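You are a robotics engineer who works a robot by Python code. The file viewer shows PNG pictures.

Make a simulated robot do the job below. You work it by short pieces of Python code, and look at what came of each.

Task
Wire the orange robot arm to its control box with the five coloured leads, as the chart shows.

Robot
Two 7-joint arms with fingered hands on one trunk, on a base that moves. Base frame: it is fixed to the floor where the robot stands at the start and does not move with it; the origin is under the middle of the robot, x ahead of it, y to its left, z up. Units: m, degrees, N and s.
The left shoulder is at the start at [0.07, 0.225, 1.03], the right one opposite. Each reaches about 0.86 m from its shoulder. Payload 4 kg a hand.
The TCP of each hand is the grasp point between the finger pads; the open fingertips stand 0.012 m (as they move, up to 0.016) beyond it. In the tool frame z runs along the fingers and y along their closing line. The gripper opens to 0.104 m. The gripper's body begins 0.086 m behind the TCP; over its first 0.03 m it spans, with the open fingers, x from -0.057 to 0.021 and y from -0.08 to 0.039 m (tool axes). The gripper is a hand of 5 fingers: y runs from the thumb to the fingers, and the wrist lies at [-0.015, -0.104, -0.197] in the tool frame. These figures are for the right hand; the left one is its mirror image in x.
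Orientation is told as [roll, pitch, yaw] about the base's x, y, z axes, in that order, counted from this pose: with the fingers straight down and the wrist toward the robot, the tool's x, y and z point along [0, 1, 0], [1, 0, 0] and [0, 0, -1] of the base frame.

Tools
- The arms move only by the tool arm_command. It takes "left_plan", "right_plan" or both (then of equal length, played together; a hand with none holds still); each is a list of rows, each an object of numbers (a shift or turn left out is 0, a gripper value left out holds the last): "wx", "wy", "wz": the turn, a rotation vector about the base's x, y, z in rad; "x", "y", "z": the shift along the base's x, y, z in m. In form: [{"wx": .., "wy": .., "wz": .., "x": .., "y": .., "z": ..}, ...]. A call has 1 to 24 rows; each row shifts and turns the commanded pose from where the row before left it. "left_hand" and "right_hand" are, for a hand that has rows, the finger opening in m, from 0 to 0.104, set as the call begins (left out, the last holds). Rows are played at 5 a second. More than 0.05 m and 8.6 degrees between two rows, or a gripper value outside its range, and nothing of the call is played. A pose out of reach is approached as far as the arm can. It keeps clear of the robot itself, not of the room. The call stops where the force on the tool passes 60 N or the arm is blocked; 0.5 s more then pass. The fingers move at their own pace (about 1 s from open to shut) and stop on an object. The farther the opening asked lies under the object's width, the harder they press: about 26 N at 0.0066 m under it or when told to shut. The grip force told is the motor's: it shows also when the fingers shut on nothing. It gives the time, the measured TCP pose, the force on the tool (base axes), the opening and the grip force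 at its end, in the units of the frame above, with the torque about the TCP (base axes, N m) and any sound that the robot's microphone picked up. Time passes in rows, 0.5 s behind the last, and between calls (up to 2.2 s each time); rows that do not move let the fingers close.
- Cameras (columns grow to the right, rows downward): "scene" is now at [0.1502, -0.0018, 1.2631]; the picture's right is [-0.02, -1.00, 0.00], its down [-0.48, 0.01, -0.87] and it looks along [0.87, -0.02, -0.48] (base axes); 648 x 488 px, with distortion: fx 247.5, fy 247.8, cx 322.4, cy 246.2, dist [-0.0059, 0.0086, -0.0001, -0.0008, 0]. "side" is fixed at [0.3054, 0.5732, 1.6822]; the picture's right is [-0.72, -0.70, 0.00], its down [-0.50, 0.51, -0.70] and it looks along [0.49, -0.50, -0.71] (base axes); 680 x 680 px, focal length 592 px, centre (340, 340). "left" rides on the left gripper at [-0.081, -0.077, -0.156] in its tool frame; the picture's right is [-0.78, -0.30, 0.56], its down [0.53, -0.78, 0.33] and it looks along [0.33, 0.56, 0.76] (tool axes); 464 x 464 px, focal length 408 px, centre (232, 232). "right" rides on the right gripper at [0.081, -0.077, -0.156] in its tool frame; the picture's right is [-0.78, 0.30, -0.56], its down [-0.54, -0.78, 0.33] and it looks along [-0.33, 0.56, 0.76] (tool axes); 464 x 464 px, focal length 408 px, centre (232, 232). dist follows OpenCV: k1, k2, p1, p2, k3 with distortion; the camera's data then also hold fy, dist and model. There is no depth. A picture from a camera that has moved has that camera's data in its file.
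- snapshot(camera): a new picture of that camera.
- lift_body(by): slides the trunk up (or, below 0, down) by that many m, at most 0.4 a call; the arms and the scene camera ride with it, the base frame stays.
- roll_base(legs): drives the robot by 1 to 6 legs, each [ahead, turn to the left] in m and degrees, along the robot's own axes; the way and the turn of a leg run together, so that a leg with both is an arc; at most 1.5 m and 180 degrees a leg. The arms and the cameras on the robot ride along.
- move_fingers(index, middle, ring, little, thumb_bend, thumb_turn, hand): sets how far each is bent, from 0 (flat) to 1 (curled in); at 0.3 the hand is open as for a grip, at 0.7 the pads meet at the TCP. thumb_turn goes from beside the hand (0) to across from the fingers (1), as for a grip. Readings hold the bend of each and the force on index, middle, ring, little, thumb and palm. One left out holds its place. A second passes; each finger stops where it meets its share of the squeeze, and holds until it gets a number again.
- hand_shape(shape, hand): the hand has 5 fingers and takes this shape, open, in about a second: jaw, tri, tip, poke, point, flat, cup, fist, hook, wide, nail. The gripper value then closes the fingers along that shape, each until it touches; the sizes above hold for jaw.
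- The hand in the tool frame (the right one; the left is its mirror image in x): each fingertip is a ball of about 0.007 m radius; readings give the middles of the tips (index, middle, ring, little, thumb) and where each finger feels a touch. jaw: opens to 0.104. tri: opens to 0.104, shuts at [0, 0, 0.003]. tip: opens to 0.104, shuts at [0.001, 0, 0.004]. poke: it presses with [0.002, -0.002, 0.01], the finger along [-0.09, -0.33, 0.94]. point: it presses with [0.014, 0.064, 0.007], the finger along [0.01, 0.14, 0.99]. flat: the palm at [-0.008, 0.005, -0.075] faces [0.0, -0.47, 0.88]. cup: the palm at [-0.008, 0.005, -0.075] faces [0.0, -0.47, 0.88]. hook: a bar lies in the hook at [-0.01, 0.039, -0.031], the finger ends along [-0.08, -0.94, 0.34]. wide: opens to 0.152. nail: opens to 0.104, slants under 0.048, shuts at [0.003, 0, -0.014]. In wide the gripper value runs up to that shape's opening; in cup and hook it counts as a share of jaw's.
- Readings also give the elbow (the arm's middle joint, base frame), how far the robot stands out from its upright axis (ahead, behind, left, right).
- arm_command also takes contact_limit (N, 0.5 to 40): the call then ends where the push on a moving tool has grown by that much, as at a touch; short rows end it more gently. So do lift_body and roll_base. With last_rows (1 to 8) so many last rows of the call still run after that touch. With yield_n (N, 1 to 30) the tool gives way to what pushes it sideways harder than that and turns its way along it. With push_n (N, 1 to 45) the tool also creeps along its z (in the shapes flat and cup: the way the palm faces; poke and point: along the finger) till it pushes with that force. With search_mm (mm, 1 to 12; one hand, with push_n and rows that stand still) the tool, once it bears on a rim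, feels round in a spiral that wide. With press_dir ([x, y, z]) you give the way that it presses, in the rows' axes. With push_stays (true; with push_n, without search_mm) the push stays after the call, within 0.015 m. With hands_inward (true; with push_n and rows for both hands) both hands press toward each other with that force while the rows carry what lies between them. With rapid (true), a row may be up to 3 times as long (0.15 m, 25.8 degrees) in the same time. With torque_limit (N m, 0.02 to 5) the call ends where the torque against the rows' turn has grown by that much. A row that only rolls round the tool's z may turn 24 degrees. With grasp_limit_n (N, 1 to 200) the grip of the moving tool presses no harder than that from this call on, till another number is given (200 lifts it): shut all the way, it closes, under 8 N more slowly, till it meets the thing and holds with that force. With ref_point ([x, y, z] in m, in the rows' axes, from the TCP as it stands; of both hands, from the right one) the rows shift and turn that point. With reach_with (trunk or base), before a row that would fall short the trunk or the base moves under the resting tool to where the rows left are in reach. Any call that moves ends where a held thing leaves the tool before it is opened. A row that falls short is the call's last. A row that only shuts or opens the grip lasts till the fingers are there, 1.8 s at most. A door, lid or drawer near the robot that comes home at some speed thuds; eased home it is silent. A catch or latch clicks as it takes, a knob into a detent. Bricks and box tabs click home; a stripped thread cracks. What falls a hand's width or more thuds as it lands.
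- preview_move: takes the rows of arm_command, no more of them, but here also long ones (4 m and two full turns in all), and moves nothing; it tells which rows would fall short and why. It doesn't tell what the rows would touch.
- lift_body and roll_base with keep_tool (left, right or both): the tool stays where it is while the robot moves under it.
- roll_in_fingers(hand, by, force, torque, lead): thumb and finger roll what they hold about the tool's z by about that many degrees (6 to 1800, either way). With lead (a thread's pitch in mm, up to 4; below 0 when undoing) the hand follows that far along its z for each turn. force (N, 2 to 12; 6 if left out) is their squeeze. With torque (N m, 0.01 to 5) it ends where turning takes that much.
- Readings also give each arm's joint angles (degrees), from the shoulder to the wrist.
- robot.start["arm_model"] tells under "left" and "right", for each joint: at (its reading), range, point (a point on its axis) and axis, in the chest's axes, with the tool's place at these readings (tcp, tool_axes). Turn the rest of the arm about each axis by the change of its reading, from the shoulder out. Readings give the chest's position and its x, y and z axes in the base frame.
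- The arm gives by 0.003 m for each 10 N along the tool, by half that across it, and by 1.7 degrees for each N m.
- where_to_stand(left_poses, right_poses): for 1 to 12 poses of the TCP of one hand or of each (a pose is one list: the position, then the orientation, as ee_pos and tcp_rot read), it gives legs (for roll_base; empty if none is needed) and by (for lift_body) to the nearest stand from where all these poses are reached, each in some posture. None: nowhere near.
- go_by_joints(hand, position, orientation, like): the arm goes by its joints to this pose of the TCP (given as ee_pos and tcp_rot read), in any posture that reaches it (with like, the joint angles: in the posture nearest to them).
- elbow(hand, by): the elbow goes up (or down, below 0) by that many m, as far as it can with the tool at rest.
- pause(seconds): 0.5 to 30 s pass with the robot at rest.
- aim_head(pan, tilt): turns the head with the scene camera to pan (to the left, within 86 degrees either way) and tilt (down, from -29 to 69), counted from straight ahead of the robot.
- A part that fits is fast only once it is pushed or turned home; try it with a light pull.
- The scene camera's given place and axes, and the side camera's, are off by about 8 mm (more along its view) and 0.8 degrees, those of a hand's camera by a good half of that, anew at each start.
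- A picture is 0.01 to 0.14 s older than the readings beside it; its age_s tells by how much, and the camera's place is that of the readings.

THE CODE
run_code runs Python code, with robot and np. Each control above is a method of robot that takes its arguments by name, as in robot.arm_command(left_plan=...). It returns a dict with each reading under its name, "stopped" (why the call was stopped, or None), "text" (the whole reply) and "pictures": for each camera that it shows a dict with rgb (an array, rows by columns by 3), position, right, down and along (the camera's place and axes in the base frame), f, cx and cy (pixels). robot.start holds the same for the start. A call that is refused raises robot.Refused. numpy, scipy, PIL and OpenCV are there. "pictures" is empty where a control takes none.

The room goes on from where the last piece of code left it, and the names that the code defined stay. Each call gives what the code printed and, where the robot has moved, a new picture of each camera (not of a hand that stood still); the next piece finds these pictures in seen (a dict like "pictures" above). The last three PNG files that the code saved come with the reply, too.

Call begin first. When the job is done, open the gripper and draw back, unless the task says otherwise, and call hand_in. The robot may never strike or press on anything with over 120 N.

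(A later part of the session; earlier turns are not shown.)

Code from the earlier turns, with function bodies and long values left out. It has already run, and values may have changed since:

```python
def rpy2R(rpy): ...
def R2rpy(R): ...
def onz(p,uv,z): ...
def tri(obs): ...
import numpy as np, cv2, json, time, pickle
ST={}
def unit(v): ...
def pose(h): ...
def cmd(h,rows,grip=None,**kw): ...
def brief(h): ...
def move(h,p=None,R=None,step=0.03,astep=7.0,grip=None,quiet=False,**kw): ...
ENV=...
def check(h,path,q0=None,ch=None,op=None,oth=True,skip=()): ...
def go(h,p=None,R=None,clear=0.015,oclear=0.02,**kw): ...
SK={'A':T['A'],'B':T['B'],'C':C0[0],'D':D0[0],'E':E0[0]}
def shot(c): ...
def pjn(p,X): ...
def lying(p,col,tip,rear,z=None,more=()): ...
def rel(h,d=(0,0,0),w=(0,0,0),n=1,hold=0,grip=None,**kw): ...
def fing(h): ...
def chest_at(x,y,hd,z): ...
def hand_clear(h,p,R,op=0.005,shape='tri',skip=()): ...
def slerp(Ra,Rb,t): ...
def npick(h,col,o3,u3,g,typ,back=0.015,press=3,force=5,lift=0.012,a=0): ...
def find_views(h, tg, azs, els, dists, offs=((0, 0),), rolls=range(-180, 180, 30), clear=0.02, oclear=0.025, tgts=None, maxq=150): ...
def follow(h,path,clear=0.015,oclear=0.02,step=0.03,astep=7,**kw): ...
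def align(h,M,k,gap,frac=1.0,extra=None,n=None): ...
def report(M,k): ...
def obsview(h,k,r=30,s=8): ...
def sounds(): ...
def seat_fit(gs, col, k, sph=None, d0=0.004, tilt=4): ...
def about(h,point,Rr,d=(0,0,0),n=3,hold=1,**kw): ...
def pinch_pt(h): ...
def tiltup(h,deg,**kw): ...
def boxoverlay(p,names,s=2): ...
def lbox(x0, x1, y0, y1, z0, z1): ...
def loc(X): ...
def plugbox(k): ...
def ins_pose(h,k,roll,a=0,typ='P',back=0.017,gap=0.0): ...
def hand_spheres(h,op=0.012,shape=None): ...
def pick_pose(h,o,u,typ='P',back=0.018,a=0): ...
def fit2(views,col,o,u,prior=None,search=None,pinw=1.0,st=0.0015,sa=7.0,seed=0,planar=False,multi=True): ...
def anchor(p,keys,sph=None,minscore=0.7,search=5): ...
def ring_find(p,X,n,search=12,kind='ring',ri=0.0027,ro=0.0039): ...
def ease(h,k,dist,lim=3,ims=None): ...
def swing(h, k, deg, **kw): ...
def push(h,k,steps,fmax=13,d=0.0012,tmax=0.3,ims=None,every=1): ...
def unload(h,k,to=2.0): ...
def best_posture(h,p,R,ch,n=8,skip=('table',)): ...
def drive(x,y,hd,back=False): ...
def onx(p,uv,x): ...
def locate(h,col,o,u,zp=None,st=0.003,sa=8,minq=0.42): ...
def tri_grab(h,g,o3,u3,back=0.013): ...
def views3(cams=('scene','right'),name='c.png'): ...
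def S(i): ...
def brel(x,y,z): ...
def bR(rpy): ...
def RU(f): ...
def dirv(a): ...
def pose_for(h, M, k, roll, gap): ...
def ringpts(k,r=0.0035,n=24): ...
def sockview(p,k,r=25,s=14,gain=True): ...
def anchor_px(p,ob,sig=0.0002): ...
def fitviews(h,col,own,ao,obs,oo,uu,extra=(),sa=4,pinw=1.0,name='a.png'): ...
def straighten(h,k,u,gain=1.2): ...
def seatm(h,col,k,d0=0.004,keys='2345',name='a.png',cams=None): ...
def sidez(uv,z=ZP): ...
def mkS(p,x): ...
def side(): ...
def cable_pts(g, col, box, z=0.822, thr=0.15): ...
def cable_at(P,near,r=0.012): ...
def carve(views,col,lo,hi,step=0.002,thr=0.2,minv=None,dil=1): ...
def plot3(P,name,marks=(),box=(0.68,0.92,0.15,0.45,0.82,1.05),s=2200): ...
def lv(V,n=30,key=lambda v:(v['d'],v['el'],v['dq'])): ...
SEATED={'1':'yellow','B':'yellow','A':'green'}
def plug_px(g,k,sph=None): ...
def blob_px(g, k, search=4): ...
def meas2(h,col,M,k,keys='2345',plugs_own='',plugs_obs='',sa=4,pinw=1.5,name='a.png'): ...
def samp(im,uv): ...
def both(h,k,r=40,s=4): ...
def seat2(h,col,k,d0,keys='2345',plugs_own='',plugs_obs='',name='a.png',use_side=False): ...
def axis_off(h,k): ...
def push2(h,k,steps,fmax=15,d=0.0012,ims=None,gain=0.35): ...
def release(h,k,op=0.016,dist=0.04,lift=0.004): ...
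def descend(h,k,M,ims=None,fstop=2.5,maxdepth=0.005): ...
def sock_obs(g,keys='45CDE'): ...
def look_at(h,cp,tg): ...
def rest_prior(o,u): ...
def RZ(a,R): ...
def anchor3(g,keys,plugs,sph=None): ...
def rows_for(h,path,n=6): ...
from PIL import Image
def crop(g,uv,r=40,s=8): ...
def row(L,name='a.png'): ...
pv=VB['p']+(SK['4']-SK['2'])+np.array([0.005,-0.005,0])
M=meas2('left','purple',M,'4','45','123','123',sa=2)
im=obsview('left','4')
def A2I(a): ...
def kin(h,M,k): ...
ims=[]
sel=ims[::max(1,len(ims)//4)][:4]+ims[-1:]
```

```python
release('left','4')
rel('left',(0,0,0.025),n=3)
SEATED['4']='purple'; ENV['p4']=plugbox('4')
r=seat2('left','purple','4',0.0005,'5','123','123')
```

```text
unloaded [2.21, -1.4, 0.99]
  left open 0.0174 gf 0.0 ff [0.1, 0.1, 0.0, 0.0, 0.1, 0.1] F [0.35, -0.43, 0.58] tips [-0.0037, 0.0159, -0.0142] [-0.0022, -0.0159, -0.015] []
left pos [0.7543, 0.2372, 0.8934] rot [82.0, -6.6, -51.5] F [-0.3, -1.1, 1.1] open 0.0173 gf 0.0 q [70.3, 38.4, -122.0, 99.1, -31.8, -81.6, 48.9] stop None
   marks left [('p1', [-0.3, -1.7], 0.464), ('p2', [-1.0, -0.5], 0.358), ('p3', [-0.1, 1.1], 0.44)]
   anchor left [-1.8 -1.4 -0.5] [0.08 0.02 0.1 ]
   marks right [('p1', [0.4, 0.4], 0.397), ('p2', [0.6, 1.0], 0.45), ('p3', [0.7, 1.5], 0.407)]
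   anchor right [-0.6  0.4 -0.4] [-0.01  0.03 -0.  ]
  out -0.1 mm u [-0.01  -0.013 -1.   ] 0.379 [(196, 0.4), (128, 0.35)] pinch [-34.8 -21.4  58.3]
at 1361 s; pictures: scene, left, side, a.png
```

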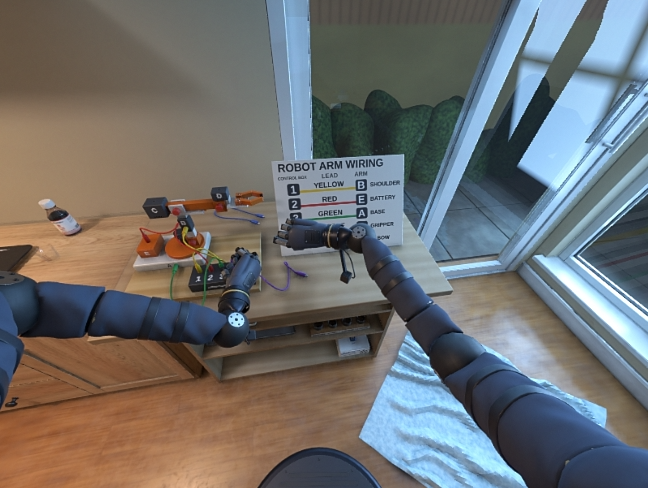

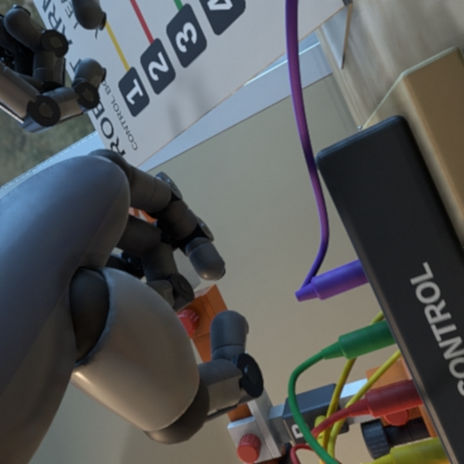

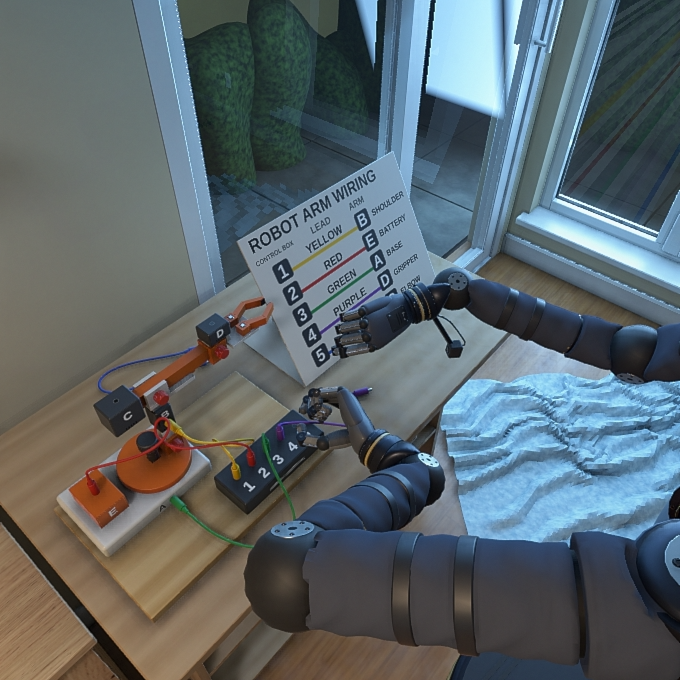

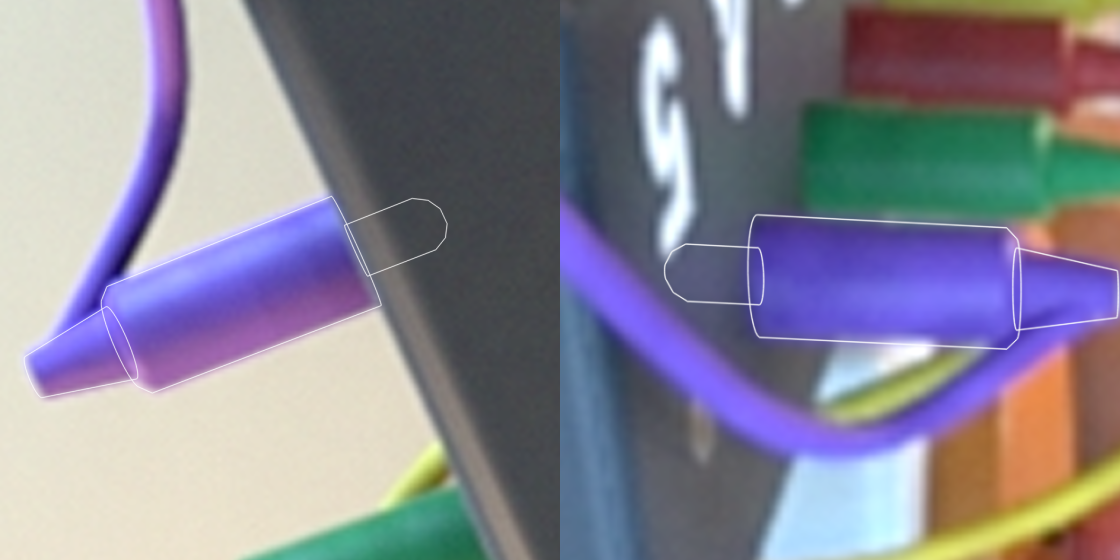

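```python
p,R=pose('right')
follow('right',[(pv+np.array([-0.05,-0.09,0.06]),R),(np.array([0.68,-0.24,1.08]),slerp(R,rpy2R([0,-20,30]),0.6)),(np.array([0.64,-0.36,1.10]),rpy2R([0,-20,30]))])
p,R=pose('left')
follow('left',[(p+np.array([-0.02,-0.02,0.07]),R)],clear=0.005)
for roll in (-30,-15,0,15,30,45):
    p_,R_=ins_pose('left','D',roll,0,'P',0.017,0.0)
    s='%d %s %s '%(roll,np.round(R2rpy(R_)),hand_clear('left',p_,R_,0.005,'nail',skip=('D',)))
    for st in ((0.122,0.04,-5,1.223),(0.2,0.04,-5,1.25),(0.22,0.12,-5,1.3)):
        b=best_posture('left',p_,R_,chest_at(*st),n=4); s+='\n     '+str(st)+str([(x[2],x[3]) for x in b[:2]])
    print(s)
```

```text
right pos [0.6394, -0.3609, 1.1009] rot [-0.1, -19.9, 29.9] F [-0.1, 0.6, 0.5] open 0.019 gf 0.0 q [27.0, 67.0, -5.5, 104.0, 90.9, -62.0, -18.2] stop None
left pos [0.7144, 0.2002, 1.0043] rot [81.9, -6.5, -51.5] F [-1.4, -0.6, -0.4] open 0.0173 gf 0.1 q [80.9, 41.2, -118.3, 120.3, -22.0, -91.1, 35.2] stop None
-30 [  90.    0. -120.] (0.0222, 'pB:75') 
     (0.122, 0.04, -5, 1.223)[(20, [92, 43, -126, 51, -142, -63, 152]), (10, [96, 40, -137, 51, 48, 66, -31])]
     (0.2, 0.04, -5, 1.25)[(16, [97, 55, -131, 76, -139, -55, 139]), (9, [101, 53, -138, 76, 47, 57, -44])]
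     (0.22, 0.12, -5, 1.3)[(23, [88, 50, -124, 82, -132, -46, 125]), (13, [93, 47, -134, 82, 56, 50, -59])]
-15 [  90.    0. -105.] (0.0285, 'grip:4') 
     (0.122, 0.04, -5, 1.223)[(18, [98, 49, -129, 71, 56, 42, -47]), (11, [81, 53, -99, 71, -153, -33, 149])]
     (0.2, 0.04, -5, 1.25)[(30, [90, 63, -117, 90, -128, -33, 123]), (23, [94, 61, -124, 90, 57, 35, -60])]
     (0.22, 0.12, -5, 1.3)[(30, [83, 54, -117, 94, 75, 32, -84]), (26, [86, 54, -121, 94, -103, -34, 95])]
0 [ 90.   0. -90.] (0.027, 'grip:3') 
     (0.122, 0.04, -5, 1.223)[(47, [82, 55, -100, 83, -104, -17, 100]), (36, [89, 54, -111, 83, 83, 22, -82])]
     (0.2, 0.04, -5, 1.25)[(39, [83, 64, -108, 101, 98, 24, -104]), (30, [90, 63, -117, 101, -81, -28, 77])]
     (0.22, 0.12, -5, 1.3)[(40, [75, 54, -107, 102, 115, 33, -126]), (23, [88, 51, -124, 102, -63, -41, 60])]
15 [ 90.   0. -75.] (0.0257, 'grip:2') 
     (0.122, 0.04, -5, 1.223)[(30, [93, 51, -117, 91, -44, -32, 51]), (27, [90, 52, -111, 91, 137, 31, -133])]
     (0.2, 0.04, -5, 1.25)[(27, [83, 61, -109, 107, 137, 39, -142]), (23, [94, 58, -124, 107, -44, -43, 46])]
     (0.22, 0.12, -5, 1.3)[(24, [74, 49, -107, 106, 139, 51, -148]), (23, [10, 0, -1, 106, 33, -30, -118])]
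30 [ 90.   0. -60.] (0.0243, 'grip:1') 
     (0.122, 0.04, -5, 1.223)[(29, [94, 45, -118, 93, -21, -50, 34]), (18, [31, -5, 10, 93, 15, -35, -112])]
     (0.2, 0.04, -5, 1.25)[(25, [93, 51, -122, 109, -26, -62, 33]), (18, [16, -5, 8, 109, 14, -37, -109])]
     (0.22, 0.12, -5, 1.3)[(26, [85, 37, -121, 106, -25, -75, 33]), (17, [10, -6, -6, 106, -10, -26, -86])]
45 [ 90.   0. -45.] (0.023, 'grip:0') 
     (0.122, 0.04, -5, 1.223)[(32, [92, 37, -115, 90, -9, -67, 26]), (12, [32, -11, 7, 90, -24, -31, -82])]
     (0.2, 0.04, -5, 1.25)[(30, [90, 43, -117, 106, -14, -80, 27]), (12, [18, -11, 3, 106, -24, -33, -81])]
     (0.22, 0.12, -5, 1.3)[(25, [82, 29, -116, 101, -14, -90, 28]), (10, [12, -13, -8, 101, -52, -30, -54])]
at 1367 s; pictures: scene, right, left, side
```

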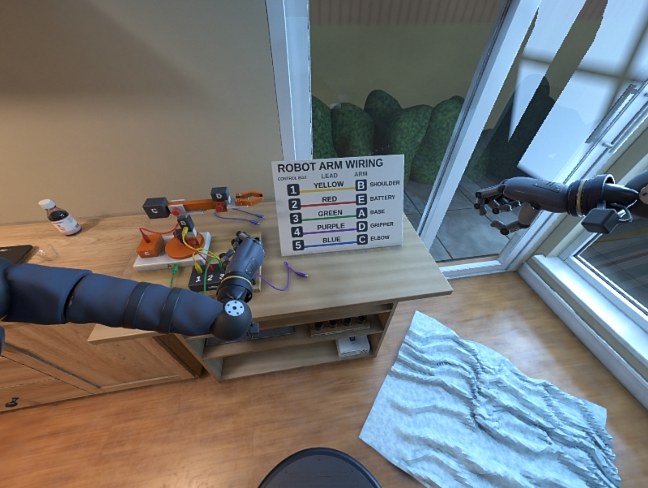

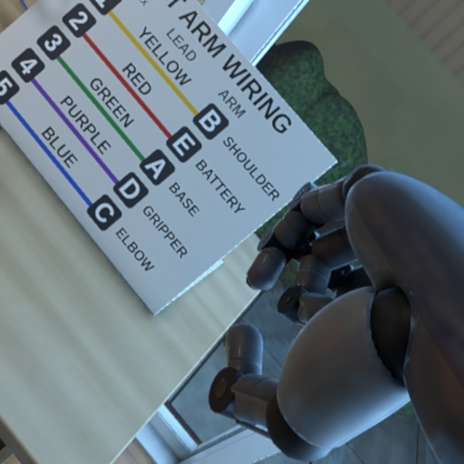

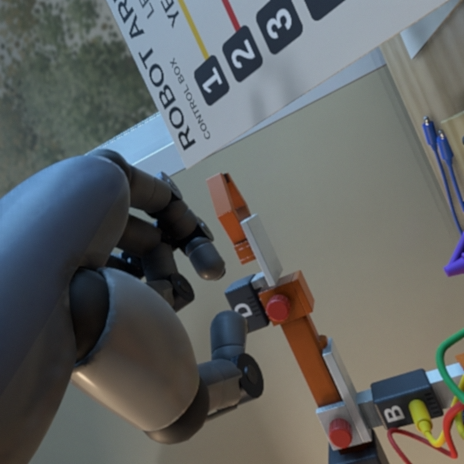

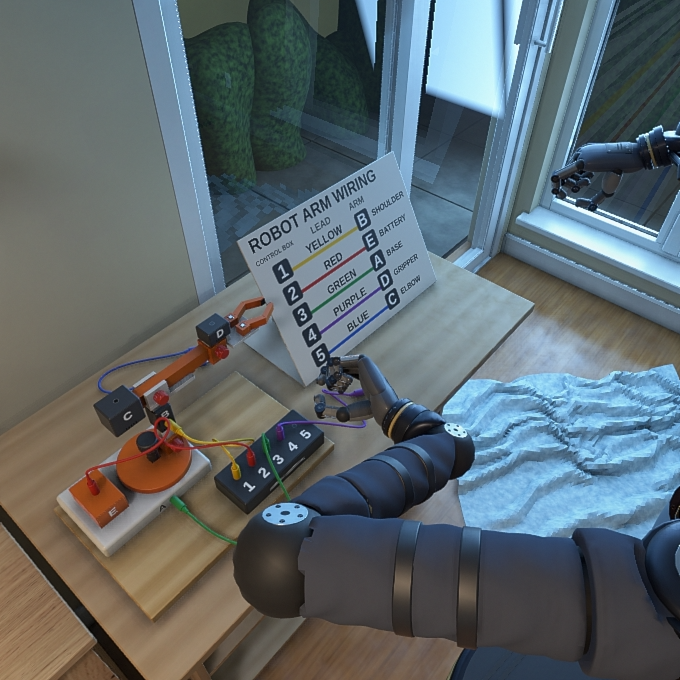

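```python
gc=shot('scene')
a_=onz(gc,(308,277),0.826); b_=onz(gc,(295,273),0.826); print(a_,b_)
u=unit(a_-b_); o=a_-u*0.009
p,R=pick_pose('left',o,u,'P',0.018,0); print(p,R2rpy(R))
pl,Rl=pose('left')
path=[(np.array([0.73,0.10,1.02]),slerp(Rl,R,0.6)),(p+np.array([0,0,0.11]),R)]
c=check('left',path,skip=('table','shelf')); print(c)
if c['ik']<0.003 and c['env']>0.02: follow('left',path,grip=0.021)
```

```text
[0.7365 0.0337 0.826 ] [0.7557 0.0734 0.826 ]
[0.75   0.0605 0.814 ] [  0.       0.     -25.8682]
{'ik': np.float64(0.0001), 'env': 0.0682, 'what': 'grip:46', 'other': 0.326, 'q': array([ 72.,  30., -82.,  89.,  49., -60.,  44.])}
left pos [0.749, 0.0604, 0.9252] rot [0.2, 0.1, -25.7] F [0.4, 0.3, 0.5] open 0.0206 gf 0.0 q [71.1, 30.5, -80.8, 90.0, 49.0, -61.0, 44.1] stop None
at 1370 s; pictures: scene, left, side
```

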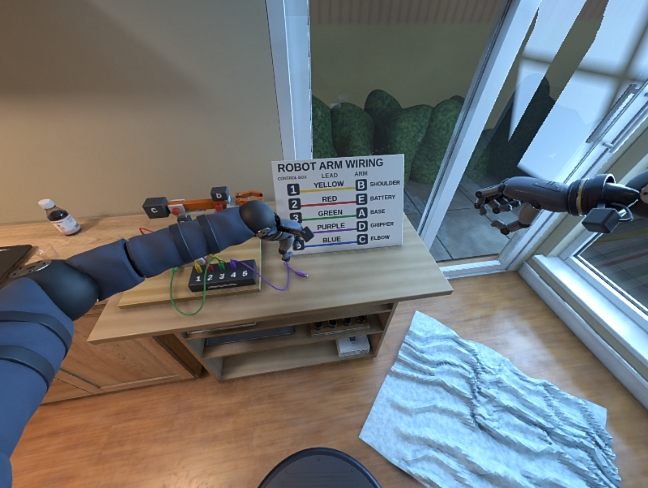

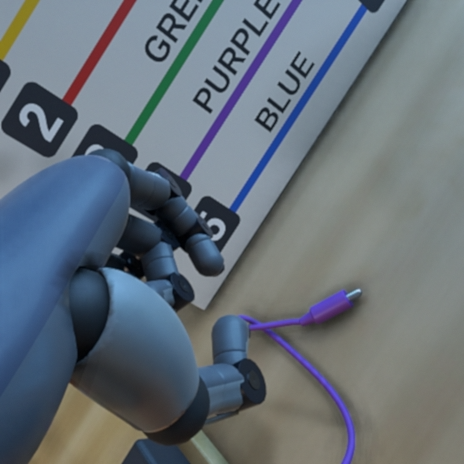

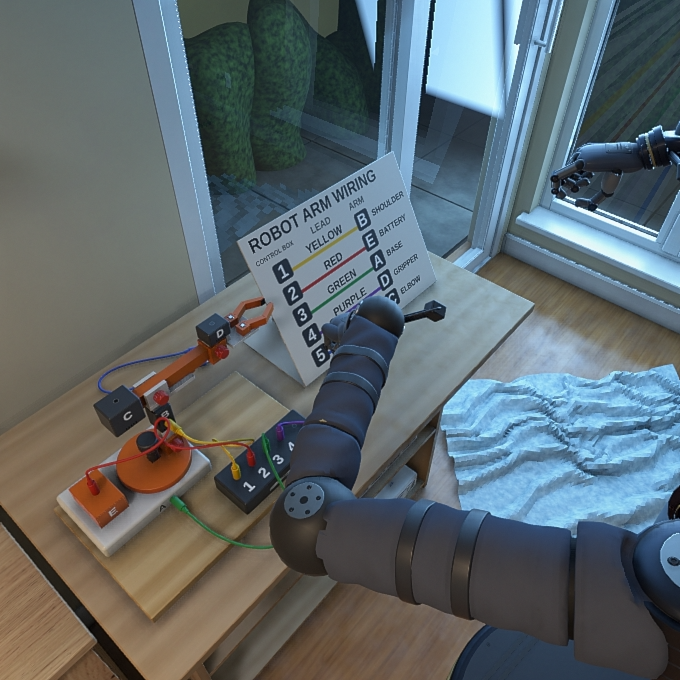

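```python
g=shot('left'); gc=shot('scene')
res=lying(g,'purple',(361,291),(312,315)); o,u=res[0],res[1]; print(o,u)
print(tri([(g,(246,320)),(gc,(289,262.5))]))
print(tri([(g,(351,440)),(gc,(287,286))]))
row([crop(gc,(280,272),35,8),crop(g,(300,360),95,3)])
```

```text
[0.7456 0.0298 0.826 ] [-0.4637 -0.886   0.    ]
(array([0.8028, 0.0905, 0.8203]), [[-4.1, 1.3], [0.8, 0.6]])
(array([0.6934, 0.0928, 0.843 ]), [[-5.4, 3.1], [1.1, 0.4]])
at 1370 s; pictures: a.png
```

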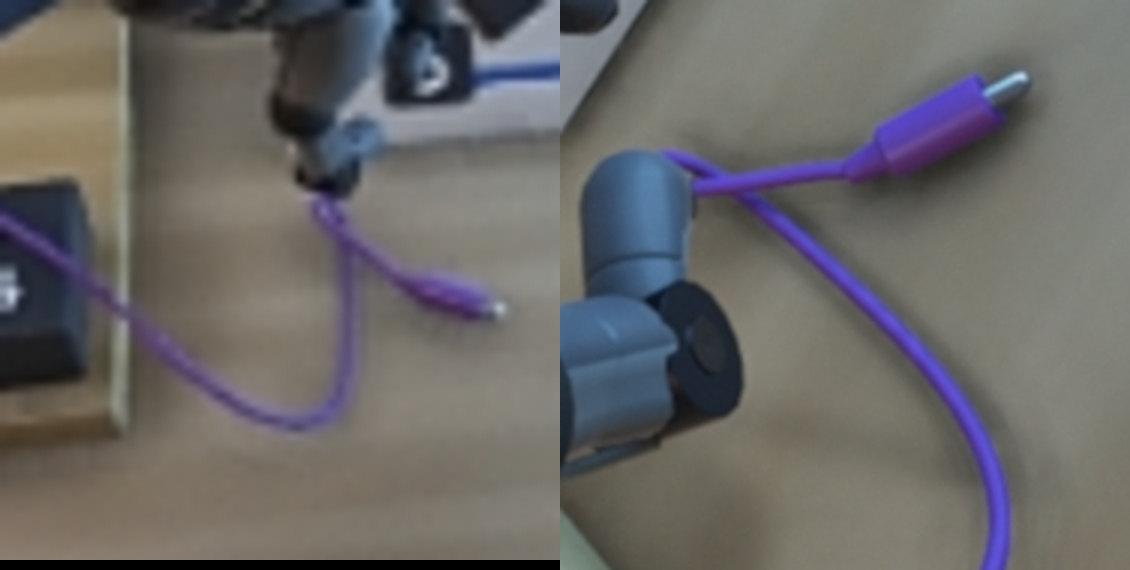

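```python
g1=g
p,R=pose('left')
go('left',p+np.array([-0.02,-0.07,-0.02]),rpy2R([0,0,15]))
g2=shot('left')
uv=np.array(pjn(g2,o-u*0.012)).ravel(); print(uv)
uv1=np.array(pjn(g1,o-u*0.012)).ravel(); print(uv1)
row([crop(g1,uv1,40,7),crop(g2,uv,40,7)])
```

```text
left pos [0.728, -0.0087, 0.9045] rot [-0.2, 0.1, 15.2] F [-0.1, -0.3, 0.2] open 0.0206 gf 0.0 q [67.4, 9.9, -80.6, 81.0, 30.3, -90.3, 88.4] stop None
   err mm 1.5 deg 0.3
[231.1548 310.0236]
[331.1616 306.0547]
at 1371 s; pictures: scene, left, side, a.png
```

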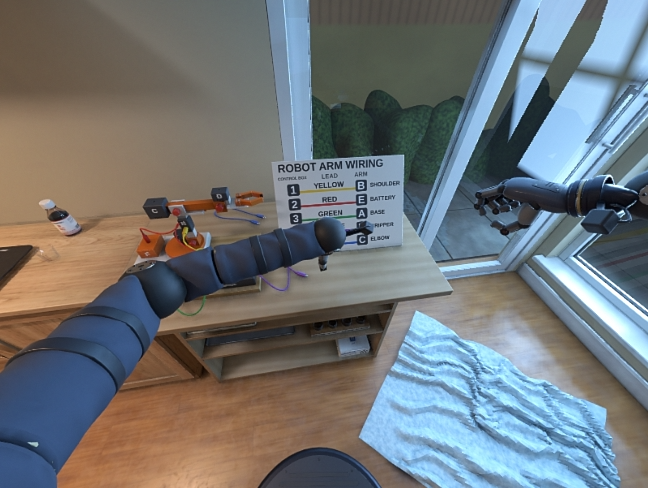

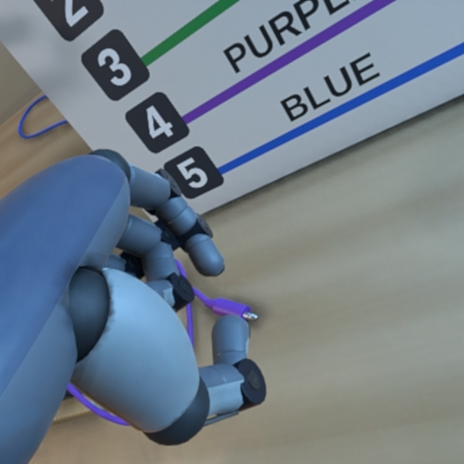

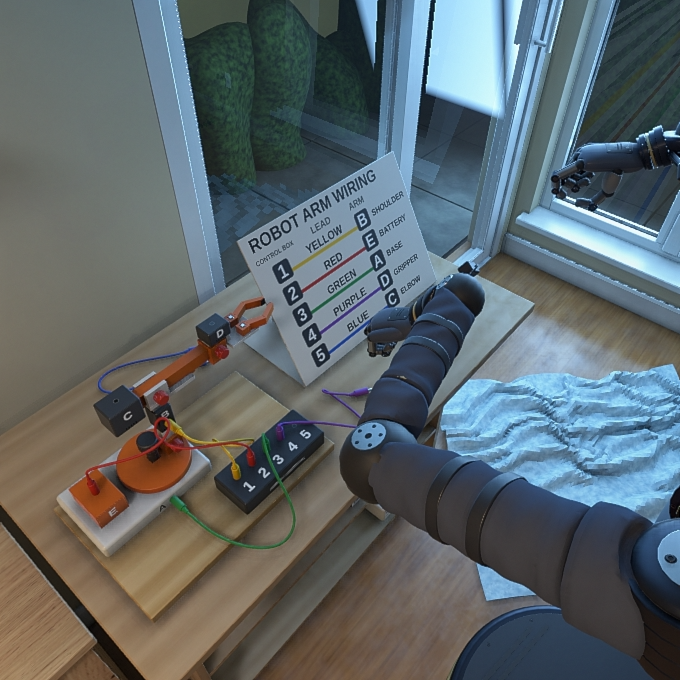

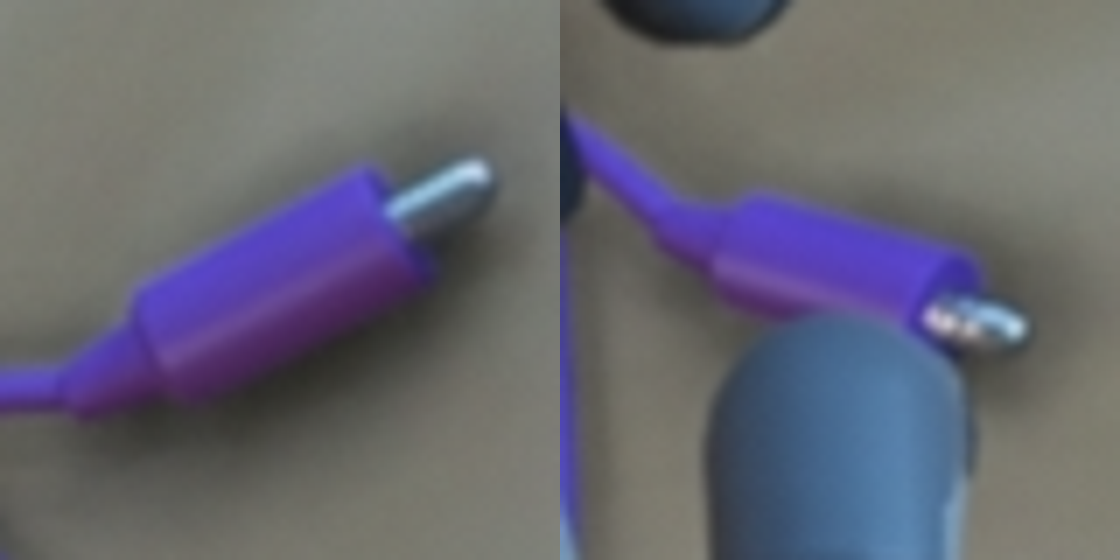

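```python
def z2u(uvc,x,y,r=40,s=7): return (int(uvc[0])-r+x/s-0.5,int(uvc[1])-r+y/s-0.5)
print(tri([(g1,z2u(uv1,482,178)),(g2,z2u(uv,1012-560,330))]))
print(tri([(g1,z2u(uv1,72,397)),(g2,z2u(uv,662-560,228))]))
print(o+u*0.007,o-u*0.036)
```

```text
(array([0.7421, 0.0221, 0.8264]), [[-0.5, -0.2], [0.2, 0.4]])
(array([0.7615, 0.0613, 0.827 ]), [[-0.2, -0.1], [0.1, 0.2]])
[0.7423 0.0236 0.826 ] [0.7623 0.0617 0.826 ]
at 1371 s; pictures: none, as the robot has not moved
```

```python
def deep_pick(h,col,o,u,g,back=0.018,fin=20):
    npick(h,col,o,u,g,'P',back=back,a=0,lift=0.0,press=4,force=6)
    for f in (10,15,fin):
        cmd(h,[{}]*3,grip=0.0,grasp_limit_n=f,push_n=4,press_dir=[0,0,-1])
    fing(h)
    rel(h,(0,0,0.008),n=3,hold=2); fing(h)
p,R=pick_pose('left',o,u,'P',0.018,0)
move('left',p+np.array([0,0,0.08]),R,step=0.02,quiet=True)
move('left',p+np.array([0,0,0.035]),R,step=0.015)
g,o,u=locate('left','purple',o,u)
p,R=pick_pose('left',o,u,'P',0.018,0); print(hand_clear('left',p,R,0.021,'nail',skip=('table','shelf')))
deep_pick('left','purple',o,u,g)
```

```text
left pos [0.755, 0.0489, 0.8483] rot [-0.1, 0.3, -27.8] F [-0.9, 0.1, 0.6] open 0.0206 gf 0.0 q [65.4, 26.2, -84.2, 80.7, 45.1, -51.6, 42.1] stop None
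   err mm 1.2 deg 0.4
plug [0.7461 0.0306 0.826 ] [-0.4521 -0.892   0.    ] [(152, 0.44)] 0.44
(0.0325, 'chart:39')
left pos [0.7551, 0.0472, 0.8136] rot [-0.1, -0.6, -26.6] F [0.0, 0.0, 1.7] open 0.0202 gf 0.1 q [62.3, 24.6, -85.4, 77.0, 40.8, -47.6, 44.7] stop stopped in row 10 (left hand): the force on the tool changed by as much as was asked; the commanded pose now lies on the row's line, as far along as the tool got
  left open 0.0211 gf 0.1 ff [1.4, 0.0, 0.0, 0.0, 1.9, 0.0] F [-0.26, -0.68, 2.94] tips [-0.0033, 0.0181, -0.0137] [-0.0022, -0.0174, -0.0145] ['left_touch: [[-0.0055, 0.0121, -0.0073], -, -, -, [-0.002, -0.0185, -0.0065]]']
  left open 0.0086 gf 6.4 ff [8.3, 0.0, 0.0, 0.0, 3.6, 0.0] F [0.9, -0.43, 3.73] tips [-0.0046, 0.0094, -0.0149] [-0.0033, -0.012, -0.0159] ['left_touch: [[-0.006, 0.0086, -0.0117], -, -, -, [-0.0022, -0.007, -0.0162]]']
left pos [0.7554, 0.0482, 0.8128] rot [-0.1, -0.8, -26.7] F [0.3, -0.7, 4.8] open 0.0083 gf 6.4 q [62.1, 24.6, -85.3, 76.9, 40.6, -47.3, 44.8] stop None
  left open 0.0083 gf 6.4 ff [8.5, 0.1, 0.1, 0.0, 5.0, 0.0] F [1.08, -0.48, 4.45] tips [-0.0049, 0.0096, -0.014] [-0.002, -0.0119, -0.0162] ['left_touch: [[-0.0049, 0.0088, -0.0108], -, -, -, [-0.0029, -0.0069, -0.015]]']
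  left open 0.0065 gf 20.0 ff [21.2, 0.1, 0.0, 0.0, 16.9, 0.0] F [0.8, 0.08, 4.01] tips [-0.0043, 0.0096, -0.0149] [-0.0023, -0.0111, -0.016] ['left_touch: [[-0.0037, 0.0055, -0.0122], -, -, -, [-0.0034, -0.0056, -0.0161]]']
  left open 0.006 gf 20.5 ff [16.4, 0.1, 0.1, 0.0, 16.2, 0.0] F [0.16, 0.18, -0.4] tips [-0.004, 0.0087, -0.0133] [-0.0023, -0.0111, -0.016] ['left_touch: [[-0.0027, 0.0052, -0.0136], -, -, -, [-0.0029, -0.0056, -0.0166]]']
at 1387 s; pictures: scene, left, side, b.png
```

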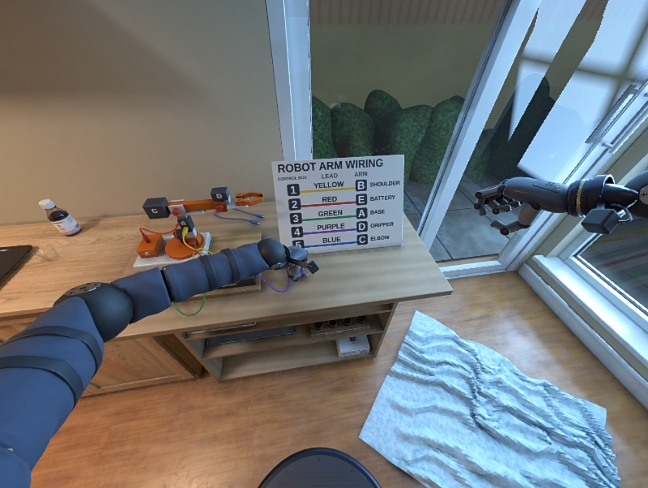

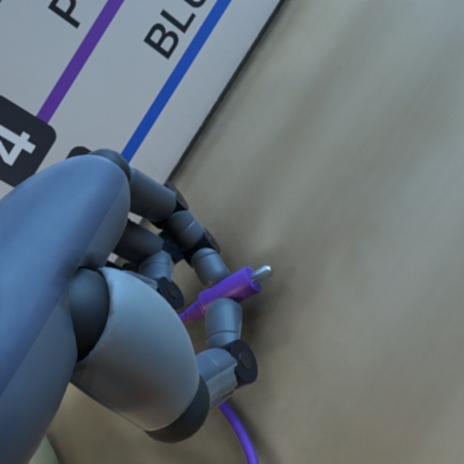

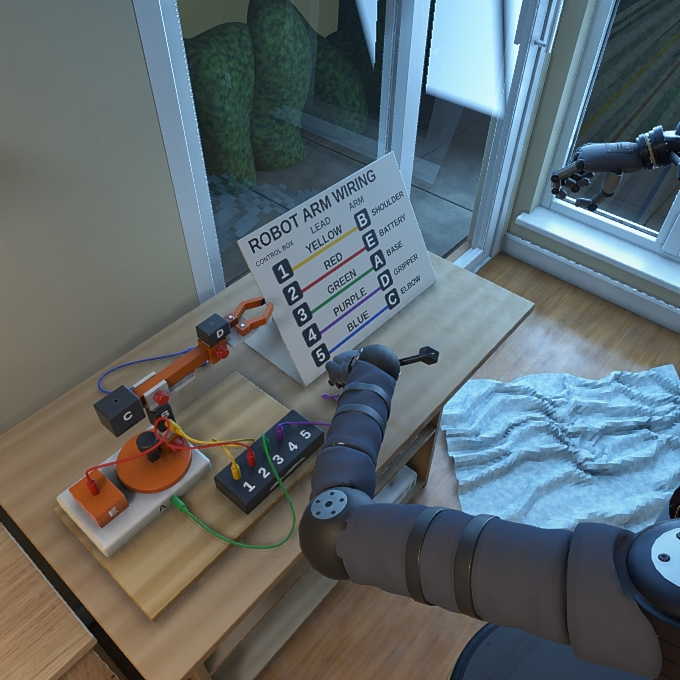

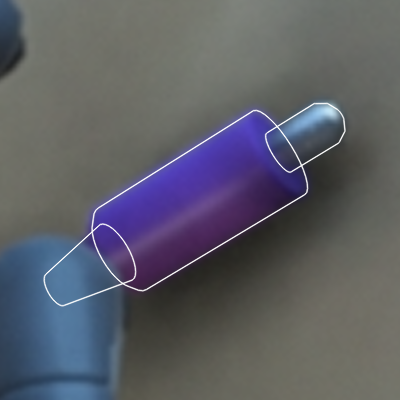

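```python
M=dict(oo=np.array([-0.0205,-0.001,-0.014]),uu=unit(np.array([-1,-0.02,0.04])))
pD,RD=pose_for('left',M,'D',20,0.018); print(pD,R2rpy(RD))
p,R=pose('left')
path=[(p+np.array([0,0.015,0.07]),R),(np.array([0.765,0.11,1.00]),slerp(R,RD,0.4)),(np.array([0.785,0.18,1.09]),slerp(R,RD,0.85)),(np.array([0.81,0.22,1.115]),RD)]
c=check('left',path+[(pD+np.array([0,0,0.005]),RD),(pD,RD)],skip=('table','shelf')); print(c)
if c['ik']<0.003 and c['env']>0.015:
    for pp,R_ in path:
        move('left',pp,R_,step=0.011,astep=4,quiet=True); fing('left')
    brief('left')
```

```text
[0.8883 0.2542 1.1104] [ 87.7094  -1.1448 -70.    ]
{'ik': np.float64(0.0001), 'env': 0.0356, 'what': 'D:9', 'other': 0.326, 'q': array([ 84.,  53., -99.,  94., -24., -32.,  25.])}
  left open 0.0059 gf 20.2 ff [17.1, 0.0, 0.0, 0.1, 16.9, 0.0] F [0.16, 0.18, -0.4] tips [-0.004, 0.0087, -0.0133] [-0.0023, -0.0111, -0.016] ['left_touch: [[-0.0043, 0.0047, -0.0136], -, -, -, [-0.003, -0.006, -0.0156]]']
  left open 0.0059 gf 20.0 ff [17.1, 0.0, 0.1, 0.0, 16.9, 0.1] F [0.16, 0.18, -0.4] tips [-0.004, 0.0087, -0.0133] [-0.0023, -0.0111, -0.016] ['left_touch: [[-0.0029, 0.0048, -0.0142], -, -, -, [-0.0029, -0.0058, -0.0162]]']
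  left open 0.0059 gf 20.2 ff [16.9, 0.0, 0.0, 0.2, 16.5, 0.1] F [0.16, 0.18, -0.4] tips [-0.004, 0.0087, -0.0133] [-0.0038, -0.0112, -0.0156] ['left_touch: [[-0.0038, 0.0047, -0.0139], -, -, -, [-0.0038, -0.0058, -0.0148]]']
  left open 0.0058 gf 20.2 ff [17.5, 0.0, 0.0, 0.1, 17.0, 0.1] F [0.16, 0.18, -0.4] tips [-0.004, 0.0087, -0.0133] [-0.003, -0.0109, -0.0158] ['left_touch: [[-0.003, 0.0037, -0.0144], -, -, -, [-0.0028, -0.0056, -0.0148]]']
left pos [0.8115, 0.2218, 1.1129] rot [87.1, -1.2, -70.1] F [0.2, 0.0, -1.2] open 0.0058 gf 20.2 q [86.4, 56.8, -102.0, 112.5, -18.7, -45.4, 19.7] stop None
at 1396 s; pictures: scene, left, side
```

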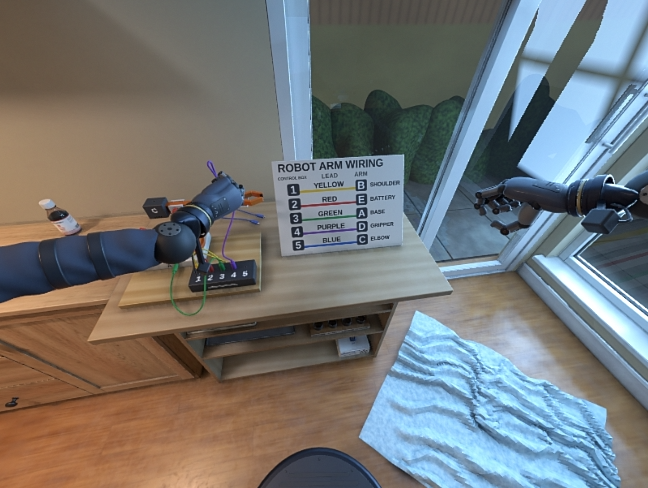

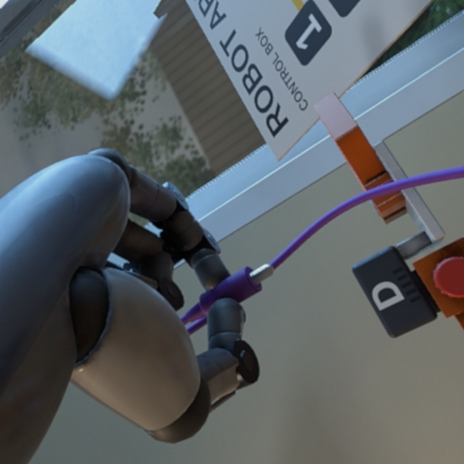

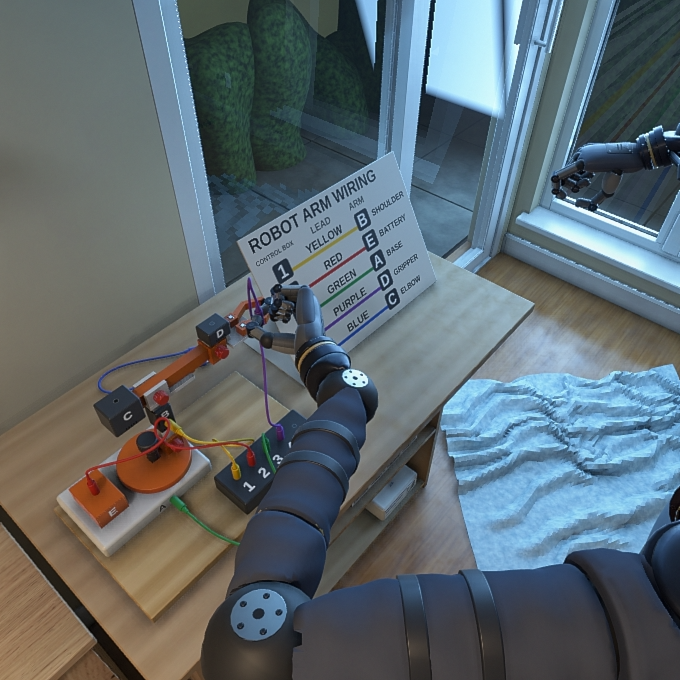

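```python
pD,RD=pose_for('left',M,'D',20,0.016)
move('left',pD+np.array([-0.035,-0.012,0.0]),RD,step=0.006,quiet=True); fing('left'); print(ST['left_wrist_force'])
move('left',pD,RD,step=0.005); fing('left')
tg=SK['D']+np.array([0,0,0.015])
V=find_views('right',tg,azs=[-80,-95,-110,-125],els=[5,15,25],dists=[0.27,0.32],offs=((0,0),(-90,-90),(-100,0),(0,-100)))
lv(V,n=25)
```

```text
left open 0.0058 gf 19.7 ff [17.6, 0.0, 0.0, 0.1, 17.3, 0.0] F [0.16, 0.18, -0.4] tips [-0.004, 0.0087, -0.0133] [-0.003, -0.0109, -0.0158] ['left_touch: [[-0.0019, 0.0034, -0.0144], -, -, -, [-0.0034, -0.0066, -0.014]]']
[-0.4, 0.1, -0.5]
left pos [0.888, 0.2531, 1.1083] rot [87.8, -1.0, -69.8] F [-1.4, 0.0, -0.5] open 0.0057 gf 19.9 q [84.0, 52.6, -98.1, 94.3, -23.0, -32.4, 24.2] stop None
   err mm 1.2 deg 0.3
  left open 0.0057 gf 19.9 ff [17.5, 0.0, 0.0, 0.0, 17.3, 0.0] F [0.16, 0.18, -0.4] tips [-0.004, 0.0087, -0.0133] [-0.0023, -0.0103, -0.0162] ['left_touch: [[-0.0033, 0.0054, -0.0139], -, -, -, [-0.0027, -0.0063, -0.0147]]']
74 -125 5 0.27 -30 (0, -100) 63 [ 0.746 -0.088  0.952] [ 72.   4. -62.  54.  45. -97.  15.]
85 -125 5 0.27 90 (0, -100) 63 [0.534 0.077 1.109] [  56.    4.  -63.   54.  154. -104.   42.]
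79 -125 5 0.27 30 (0, -100) 65 [0.599 0.015 0.954] [  68.    2.  -66.   41.  101. -107.   19.]
76 -125 5 0.27 0 (0, -100) 65 [ 0.671 -0.038  0.929] [  70.    2.  -59.   45.   68. -103.   14.]
82 -125 5 0.27 60 (0, -100) 68 [0.549 0.058 1.019] [  65.    4.  -73.   45.  135. -107.   28.]
71 -125 5 0.27 -60 (0, -100) 71 [ 0.804 -0.121  1.017] [ 73.   6. -65.  65.  20. -95.  18.]
35 -110 5 0.27 30 (-90, -90) 73 [ 0.742 -0.143  0.977] [  81.    7.  -78.   49.   53. -104.   45.]
3 -95 5 0.27 90 (-100, 0) 77 [ 0.811 -0.063  0.919] [ 70.  -1. -46.  35.  38. -85.  59.]
86 -125 5 0.27 120 (0, -100) 82 [0.559 0.07  1.198] [ 39.  -6. -36.  65. 156. -94.  64.]
34 -110 5 0.27 0 (-90, -90) 84 [ 0.806 -0.164  1.   ] [  68.    7.  -57.   63.    7. -100.   46.]
1 -95 5 0.27 -150 (0, -100) 91 [ 0.937 -0.08   1.262] [ 57. -15.  -7.  47.  11.  30. -80.]
80 -125 5 0.27 60 (-90, -90) 92 [ 0.588 -0.054  0.99 ] [  89.   13.  -98.   66.  107. -107.   74.]
30 -110 5 0.27 -90 (0, -100) 96 [ 0.928 -0.128  1.107] [ 74.   4. -62.  54.  -5. -64.  10.]
69 -125 5 0.27 -90 (0, -100) 98 [ 0.828 -0.129  1.107] [ 72.   7. -68.  74.  -8. -94.  18.]
37 -110 5 0.27 60 (-100, 0) 99 [ 0.825 -0.068  0.927] [ 50.   3. -40.  71.   2. -81.  81.]
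73 -125 5 0.27 -30 (-100, 0) 101 [ 0.851 -0.094  1.167] [ 34. -15. -13.  70.  40.  39. -40.]
77 -125 5 0.27 30 (-90, -90) 101 [ 0.645 -0.095  0.977] [  90.   13.  -96.   75.   80. -107.   83.]
33 -110 5 0.27 -30 (-100, 0) 101 [ 0.941 -0.089  1.167] [ 52. -15.   1.  40.   7.  39.   0.]
38 -110 5 0.27 90 (-100, 0) 105 [ 0.733 -0.036  0.919] [  55.    5.  -44.   71.   30. -103.   87.]
83 -125 5 0.27 90 (-90, -90) 111 [ 0.546 -0.02   1.036] [  95.    8. -117.   58.  147. -107.   60.]
81 -125 5 0.27 60 (-100, 0) 112 [ 0.744 -0.045  0.927] [  40.   -1.  -41.   87.  -13. -100.   94.]
75 -125 5 0.27 0 (-90, -90) 113 [ 0.702 -0.132  1.   ] [  98.   11. -110.   82.   64. -103.   95.]
2 -95 5 0.27 -90 (-90, -90) 114 [ 0.953 -0.154  1.191] [ 61.  -9. -19.  30.  46.  52. -49.]
36 -110 5 0.27 60 (-90, -90) 115 [ 0.677 -0.118  0.99 ] [  92.   -4. -121.   26.  114. -107.   30.]
70 -125 5 0.27 -60 (-100, 0) 116 [ 0.81  -0.057  1.248] [ 40. -14. -10.  64.   2.  54. -14.]
at 1400 s; pictures: scene, left, side
```

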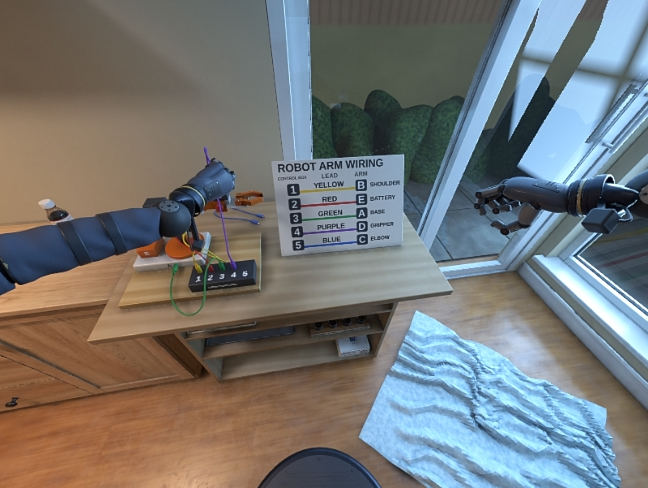

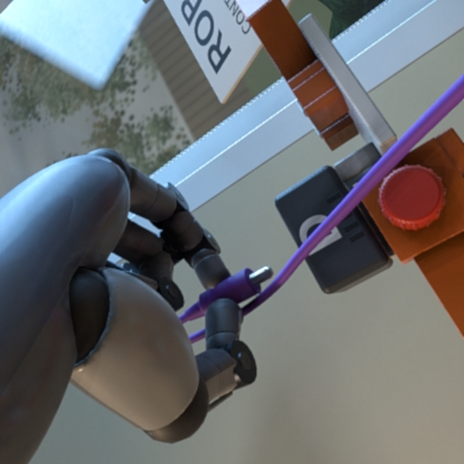

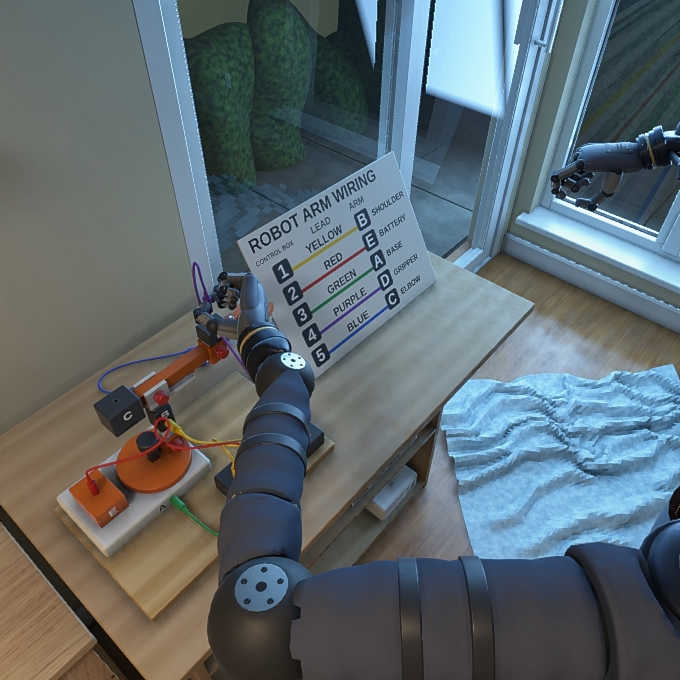

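```python
print(len(V), V[0].keys() if isinstance(V[0],dict) else type(V[0]))
print({k:(v if np.isscalar(v) or isinstance(v,tuple) else '..') for k,v in V[0].items()} if isinstance(V[0],dict) else V[0][:6])
V2=find_views('right',tg,azs=[-90,-100,-110],els=[12,20],dists=[0.30,0.35],offs=((0,0),(-60,-60),(-90,-90),(-100,0),(0,-100),(60,-100)))
lv(V2,n=30)
```

```text
120 dict_keys(['az', 'el', 'd', 'roll', 'off', 'p', 'R', 'q', 'dq'])
{'az': -95, 'el': 5, 'd': 0.27, 'roll': -180, 'off': (0, -100), 'p': '..', 'R': '..', 'q': '..', 'dq': np.float64(126.67159361922492)}
67 -110 12 0.3 30 (-60, -60) 57 [ 0.781 -0.078  0.956] [ 68.  10. -51.  54.  52. -86.  33.]
65 -110 12 0.3 0 (-60, -60) 58 [ 0.87  -0.102  0.993] [ 68.  10. -50.  57.  33. -67.  25.]
70 -110 12 0.3 60 (-60, -60) 64 [ 0.689 -0.042  0.969] [  67.    9.  -50.   53.   71. -103.   46.]
61 -110 12 0.3 -60 (0, -100) 68 [ 0.89  -0.159  1.066] [ 84.  -0. -65.  36.  28. -75. -10.]
20 -100 12 0.3 -60 (-60, -60) 71 [ 1.01  -0.074  1.166] [ 75.   2. -47.  33.  33.  -2. -14.]
72 -110 12 0.3 90 (0, 0) 75 [0.804 0.16  1.103] [ 45.  -8. -27.  58.  93. -36.  50.]
66 -110 12 0.3 0 (-90, -90) 78 [ 0.794 -0.197  1.057] [  75.   12.  -63.   67.   13. -106.   42.]
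22 -100 12 0.3 0 (-90, -90) 79 [ 0.873 -0.205  1.057] [ 79.   4. -59.  44.  12. -85.  29.]
62 -110 12 0.3 -30 (-60, -60) 80 [ 0.932 -0.107  1.07 ] [ 65.   9. -45.  61.  11. -48.  21.]
73 -110 12 0.3 90 (-60, -60) 83 [ 0.62  -0.003  1.029] [  71.   13.  -64.   54.  109. -107.   65.]
55 -110 12 0.3 -120 (60, -100) 84 [ 0.883 -0.179  1.178] [ 89.  -7. -80.  33.   7. -84. -14.]
19 -100 12 0.3 -90 (0, -100) 85 [ 0.989 -0.136  1.154] [ 84.  -3. -61.  29.   6. -43.  -9.]
18 -100 12 0.3 -90 (-60, -60) 86 [ 0.977 -0.049  1.256] [ 74.   5. -52.  39.  33.  24. -23.]
23 -100 12 0.3 90 (-100, 0) 87 [ 0.776 -0.102  0.965] [  68.    7.  -47.   56.   35. -101.   69.]
2 -90 12 0.3 120 (0, 0) 87 [0.844 0.145 1.12 ] [ 64. -10. -25.  30. 101. -56.  69.]
64 -110 12 0.3 -30 (-100, 0) 89 [ 0.936 -0.104  1.208] [ 50. -13.  -0.  54.   2.  24.   1.]
68 -110 12 0.3 30 (-90, -90) 90 [ 0.729 -0.179  1.034] [  93.   10.  -95.   53.   68. -106.   46.]
57 -110 12 0.3 -90 (0, -100) 90 [ 0.92  -0.15   1.154] [ 79.   7. -64.  58.   1. -68.   1.]
52 -110 12 0.3 -120 (-60, -60) 91 [ 0.854 -0.023  1.315] [ 55.   4. -30.  69.   2.  29. -33.]
71 -110 12 0.3 60 (-100, 0) 95 [ 0.809 -0.111  0.973] [ 54.   9. -42.  78.   6. -91.  77.]
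25 -100 12 0.3 120 (-100, 0) 98 [ 0.691 -0.077  1.007] [  89.    9.  -89.   45.   96. -107.   79.]
76 -110 12 0.3 120 (-60, -60) 99 [0.591 0.028 1.119] [  76.   17.  -78.   57.  149. -102.   81.]
58 -110 12 0.3 -60 (-60, -60) 103 [ 0.952 -0.093  1.166] [ 58.   4. -31.  65. -12. -25.  12.]
56 -110 12 0.3 -90 (-60, -60) 104 [ 0.923 -0.062  1.256] [ 53.  -2. -20.  68. -13.   2. -14.]
24 -100 12 0.3 120 (0, 0) 108 [0.826 0.151 1.12 ] [ 52.  -6. -30.  57.  86. -42.  90.]
21 -100 12 0.3 -30 (-90, -90) 109 [ 0.921 -0.202  1.11 ] [ 69.   7. -50.  58. -18. -70.  40.]
78 -110 12 0.3 120 (0, -100) 110 [ 0.612 -0.017  1.244] [  47.   -6.  -21.   56.  156. -107.   92.]
12 -100 12 0.3 -180 (0, -100) 110 [ 0.82  -0.068  1.331] [ 49. -13.  -8.  62. -12.  48. -70.]
51 -110 12 0.3 -150 (60, -100) 111 [ 0.862 -0.155  1.252] [ 86.   2. -81.  57. -20. -90.  -0.]
63 -110 12 0.3 -30 (-90, -90) 111 [ 0.842 -0.203  1.11 ] [ 65.  11. -54.  76. -20. -92.  43.]
at 1400 s; pictures: none, as the robot has not moved
```

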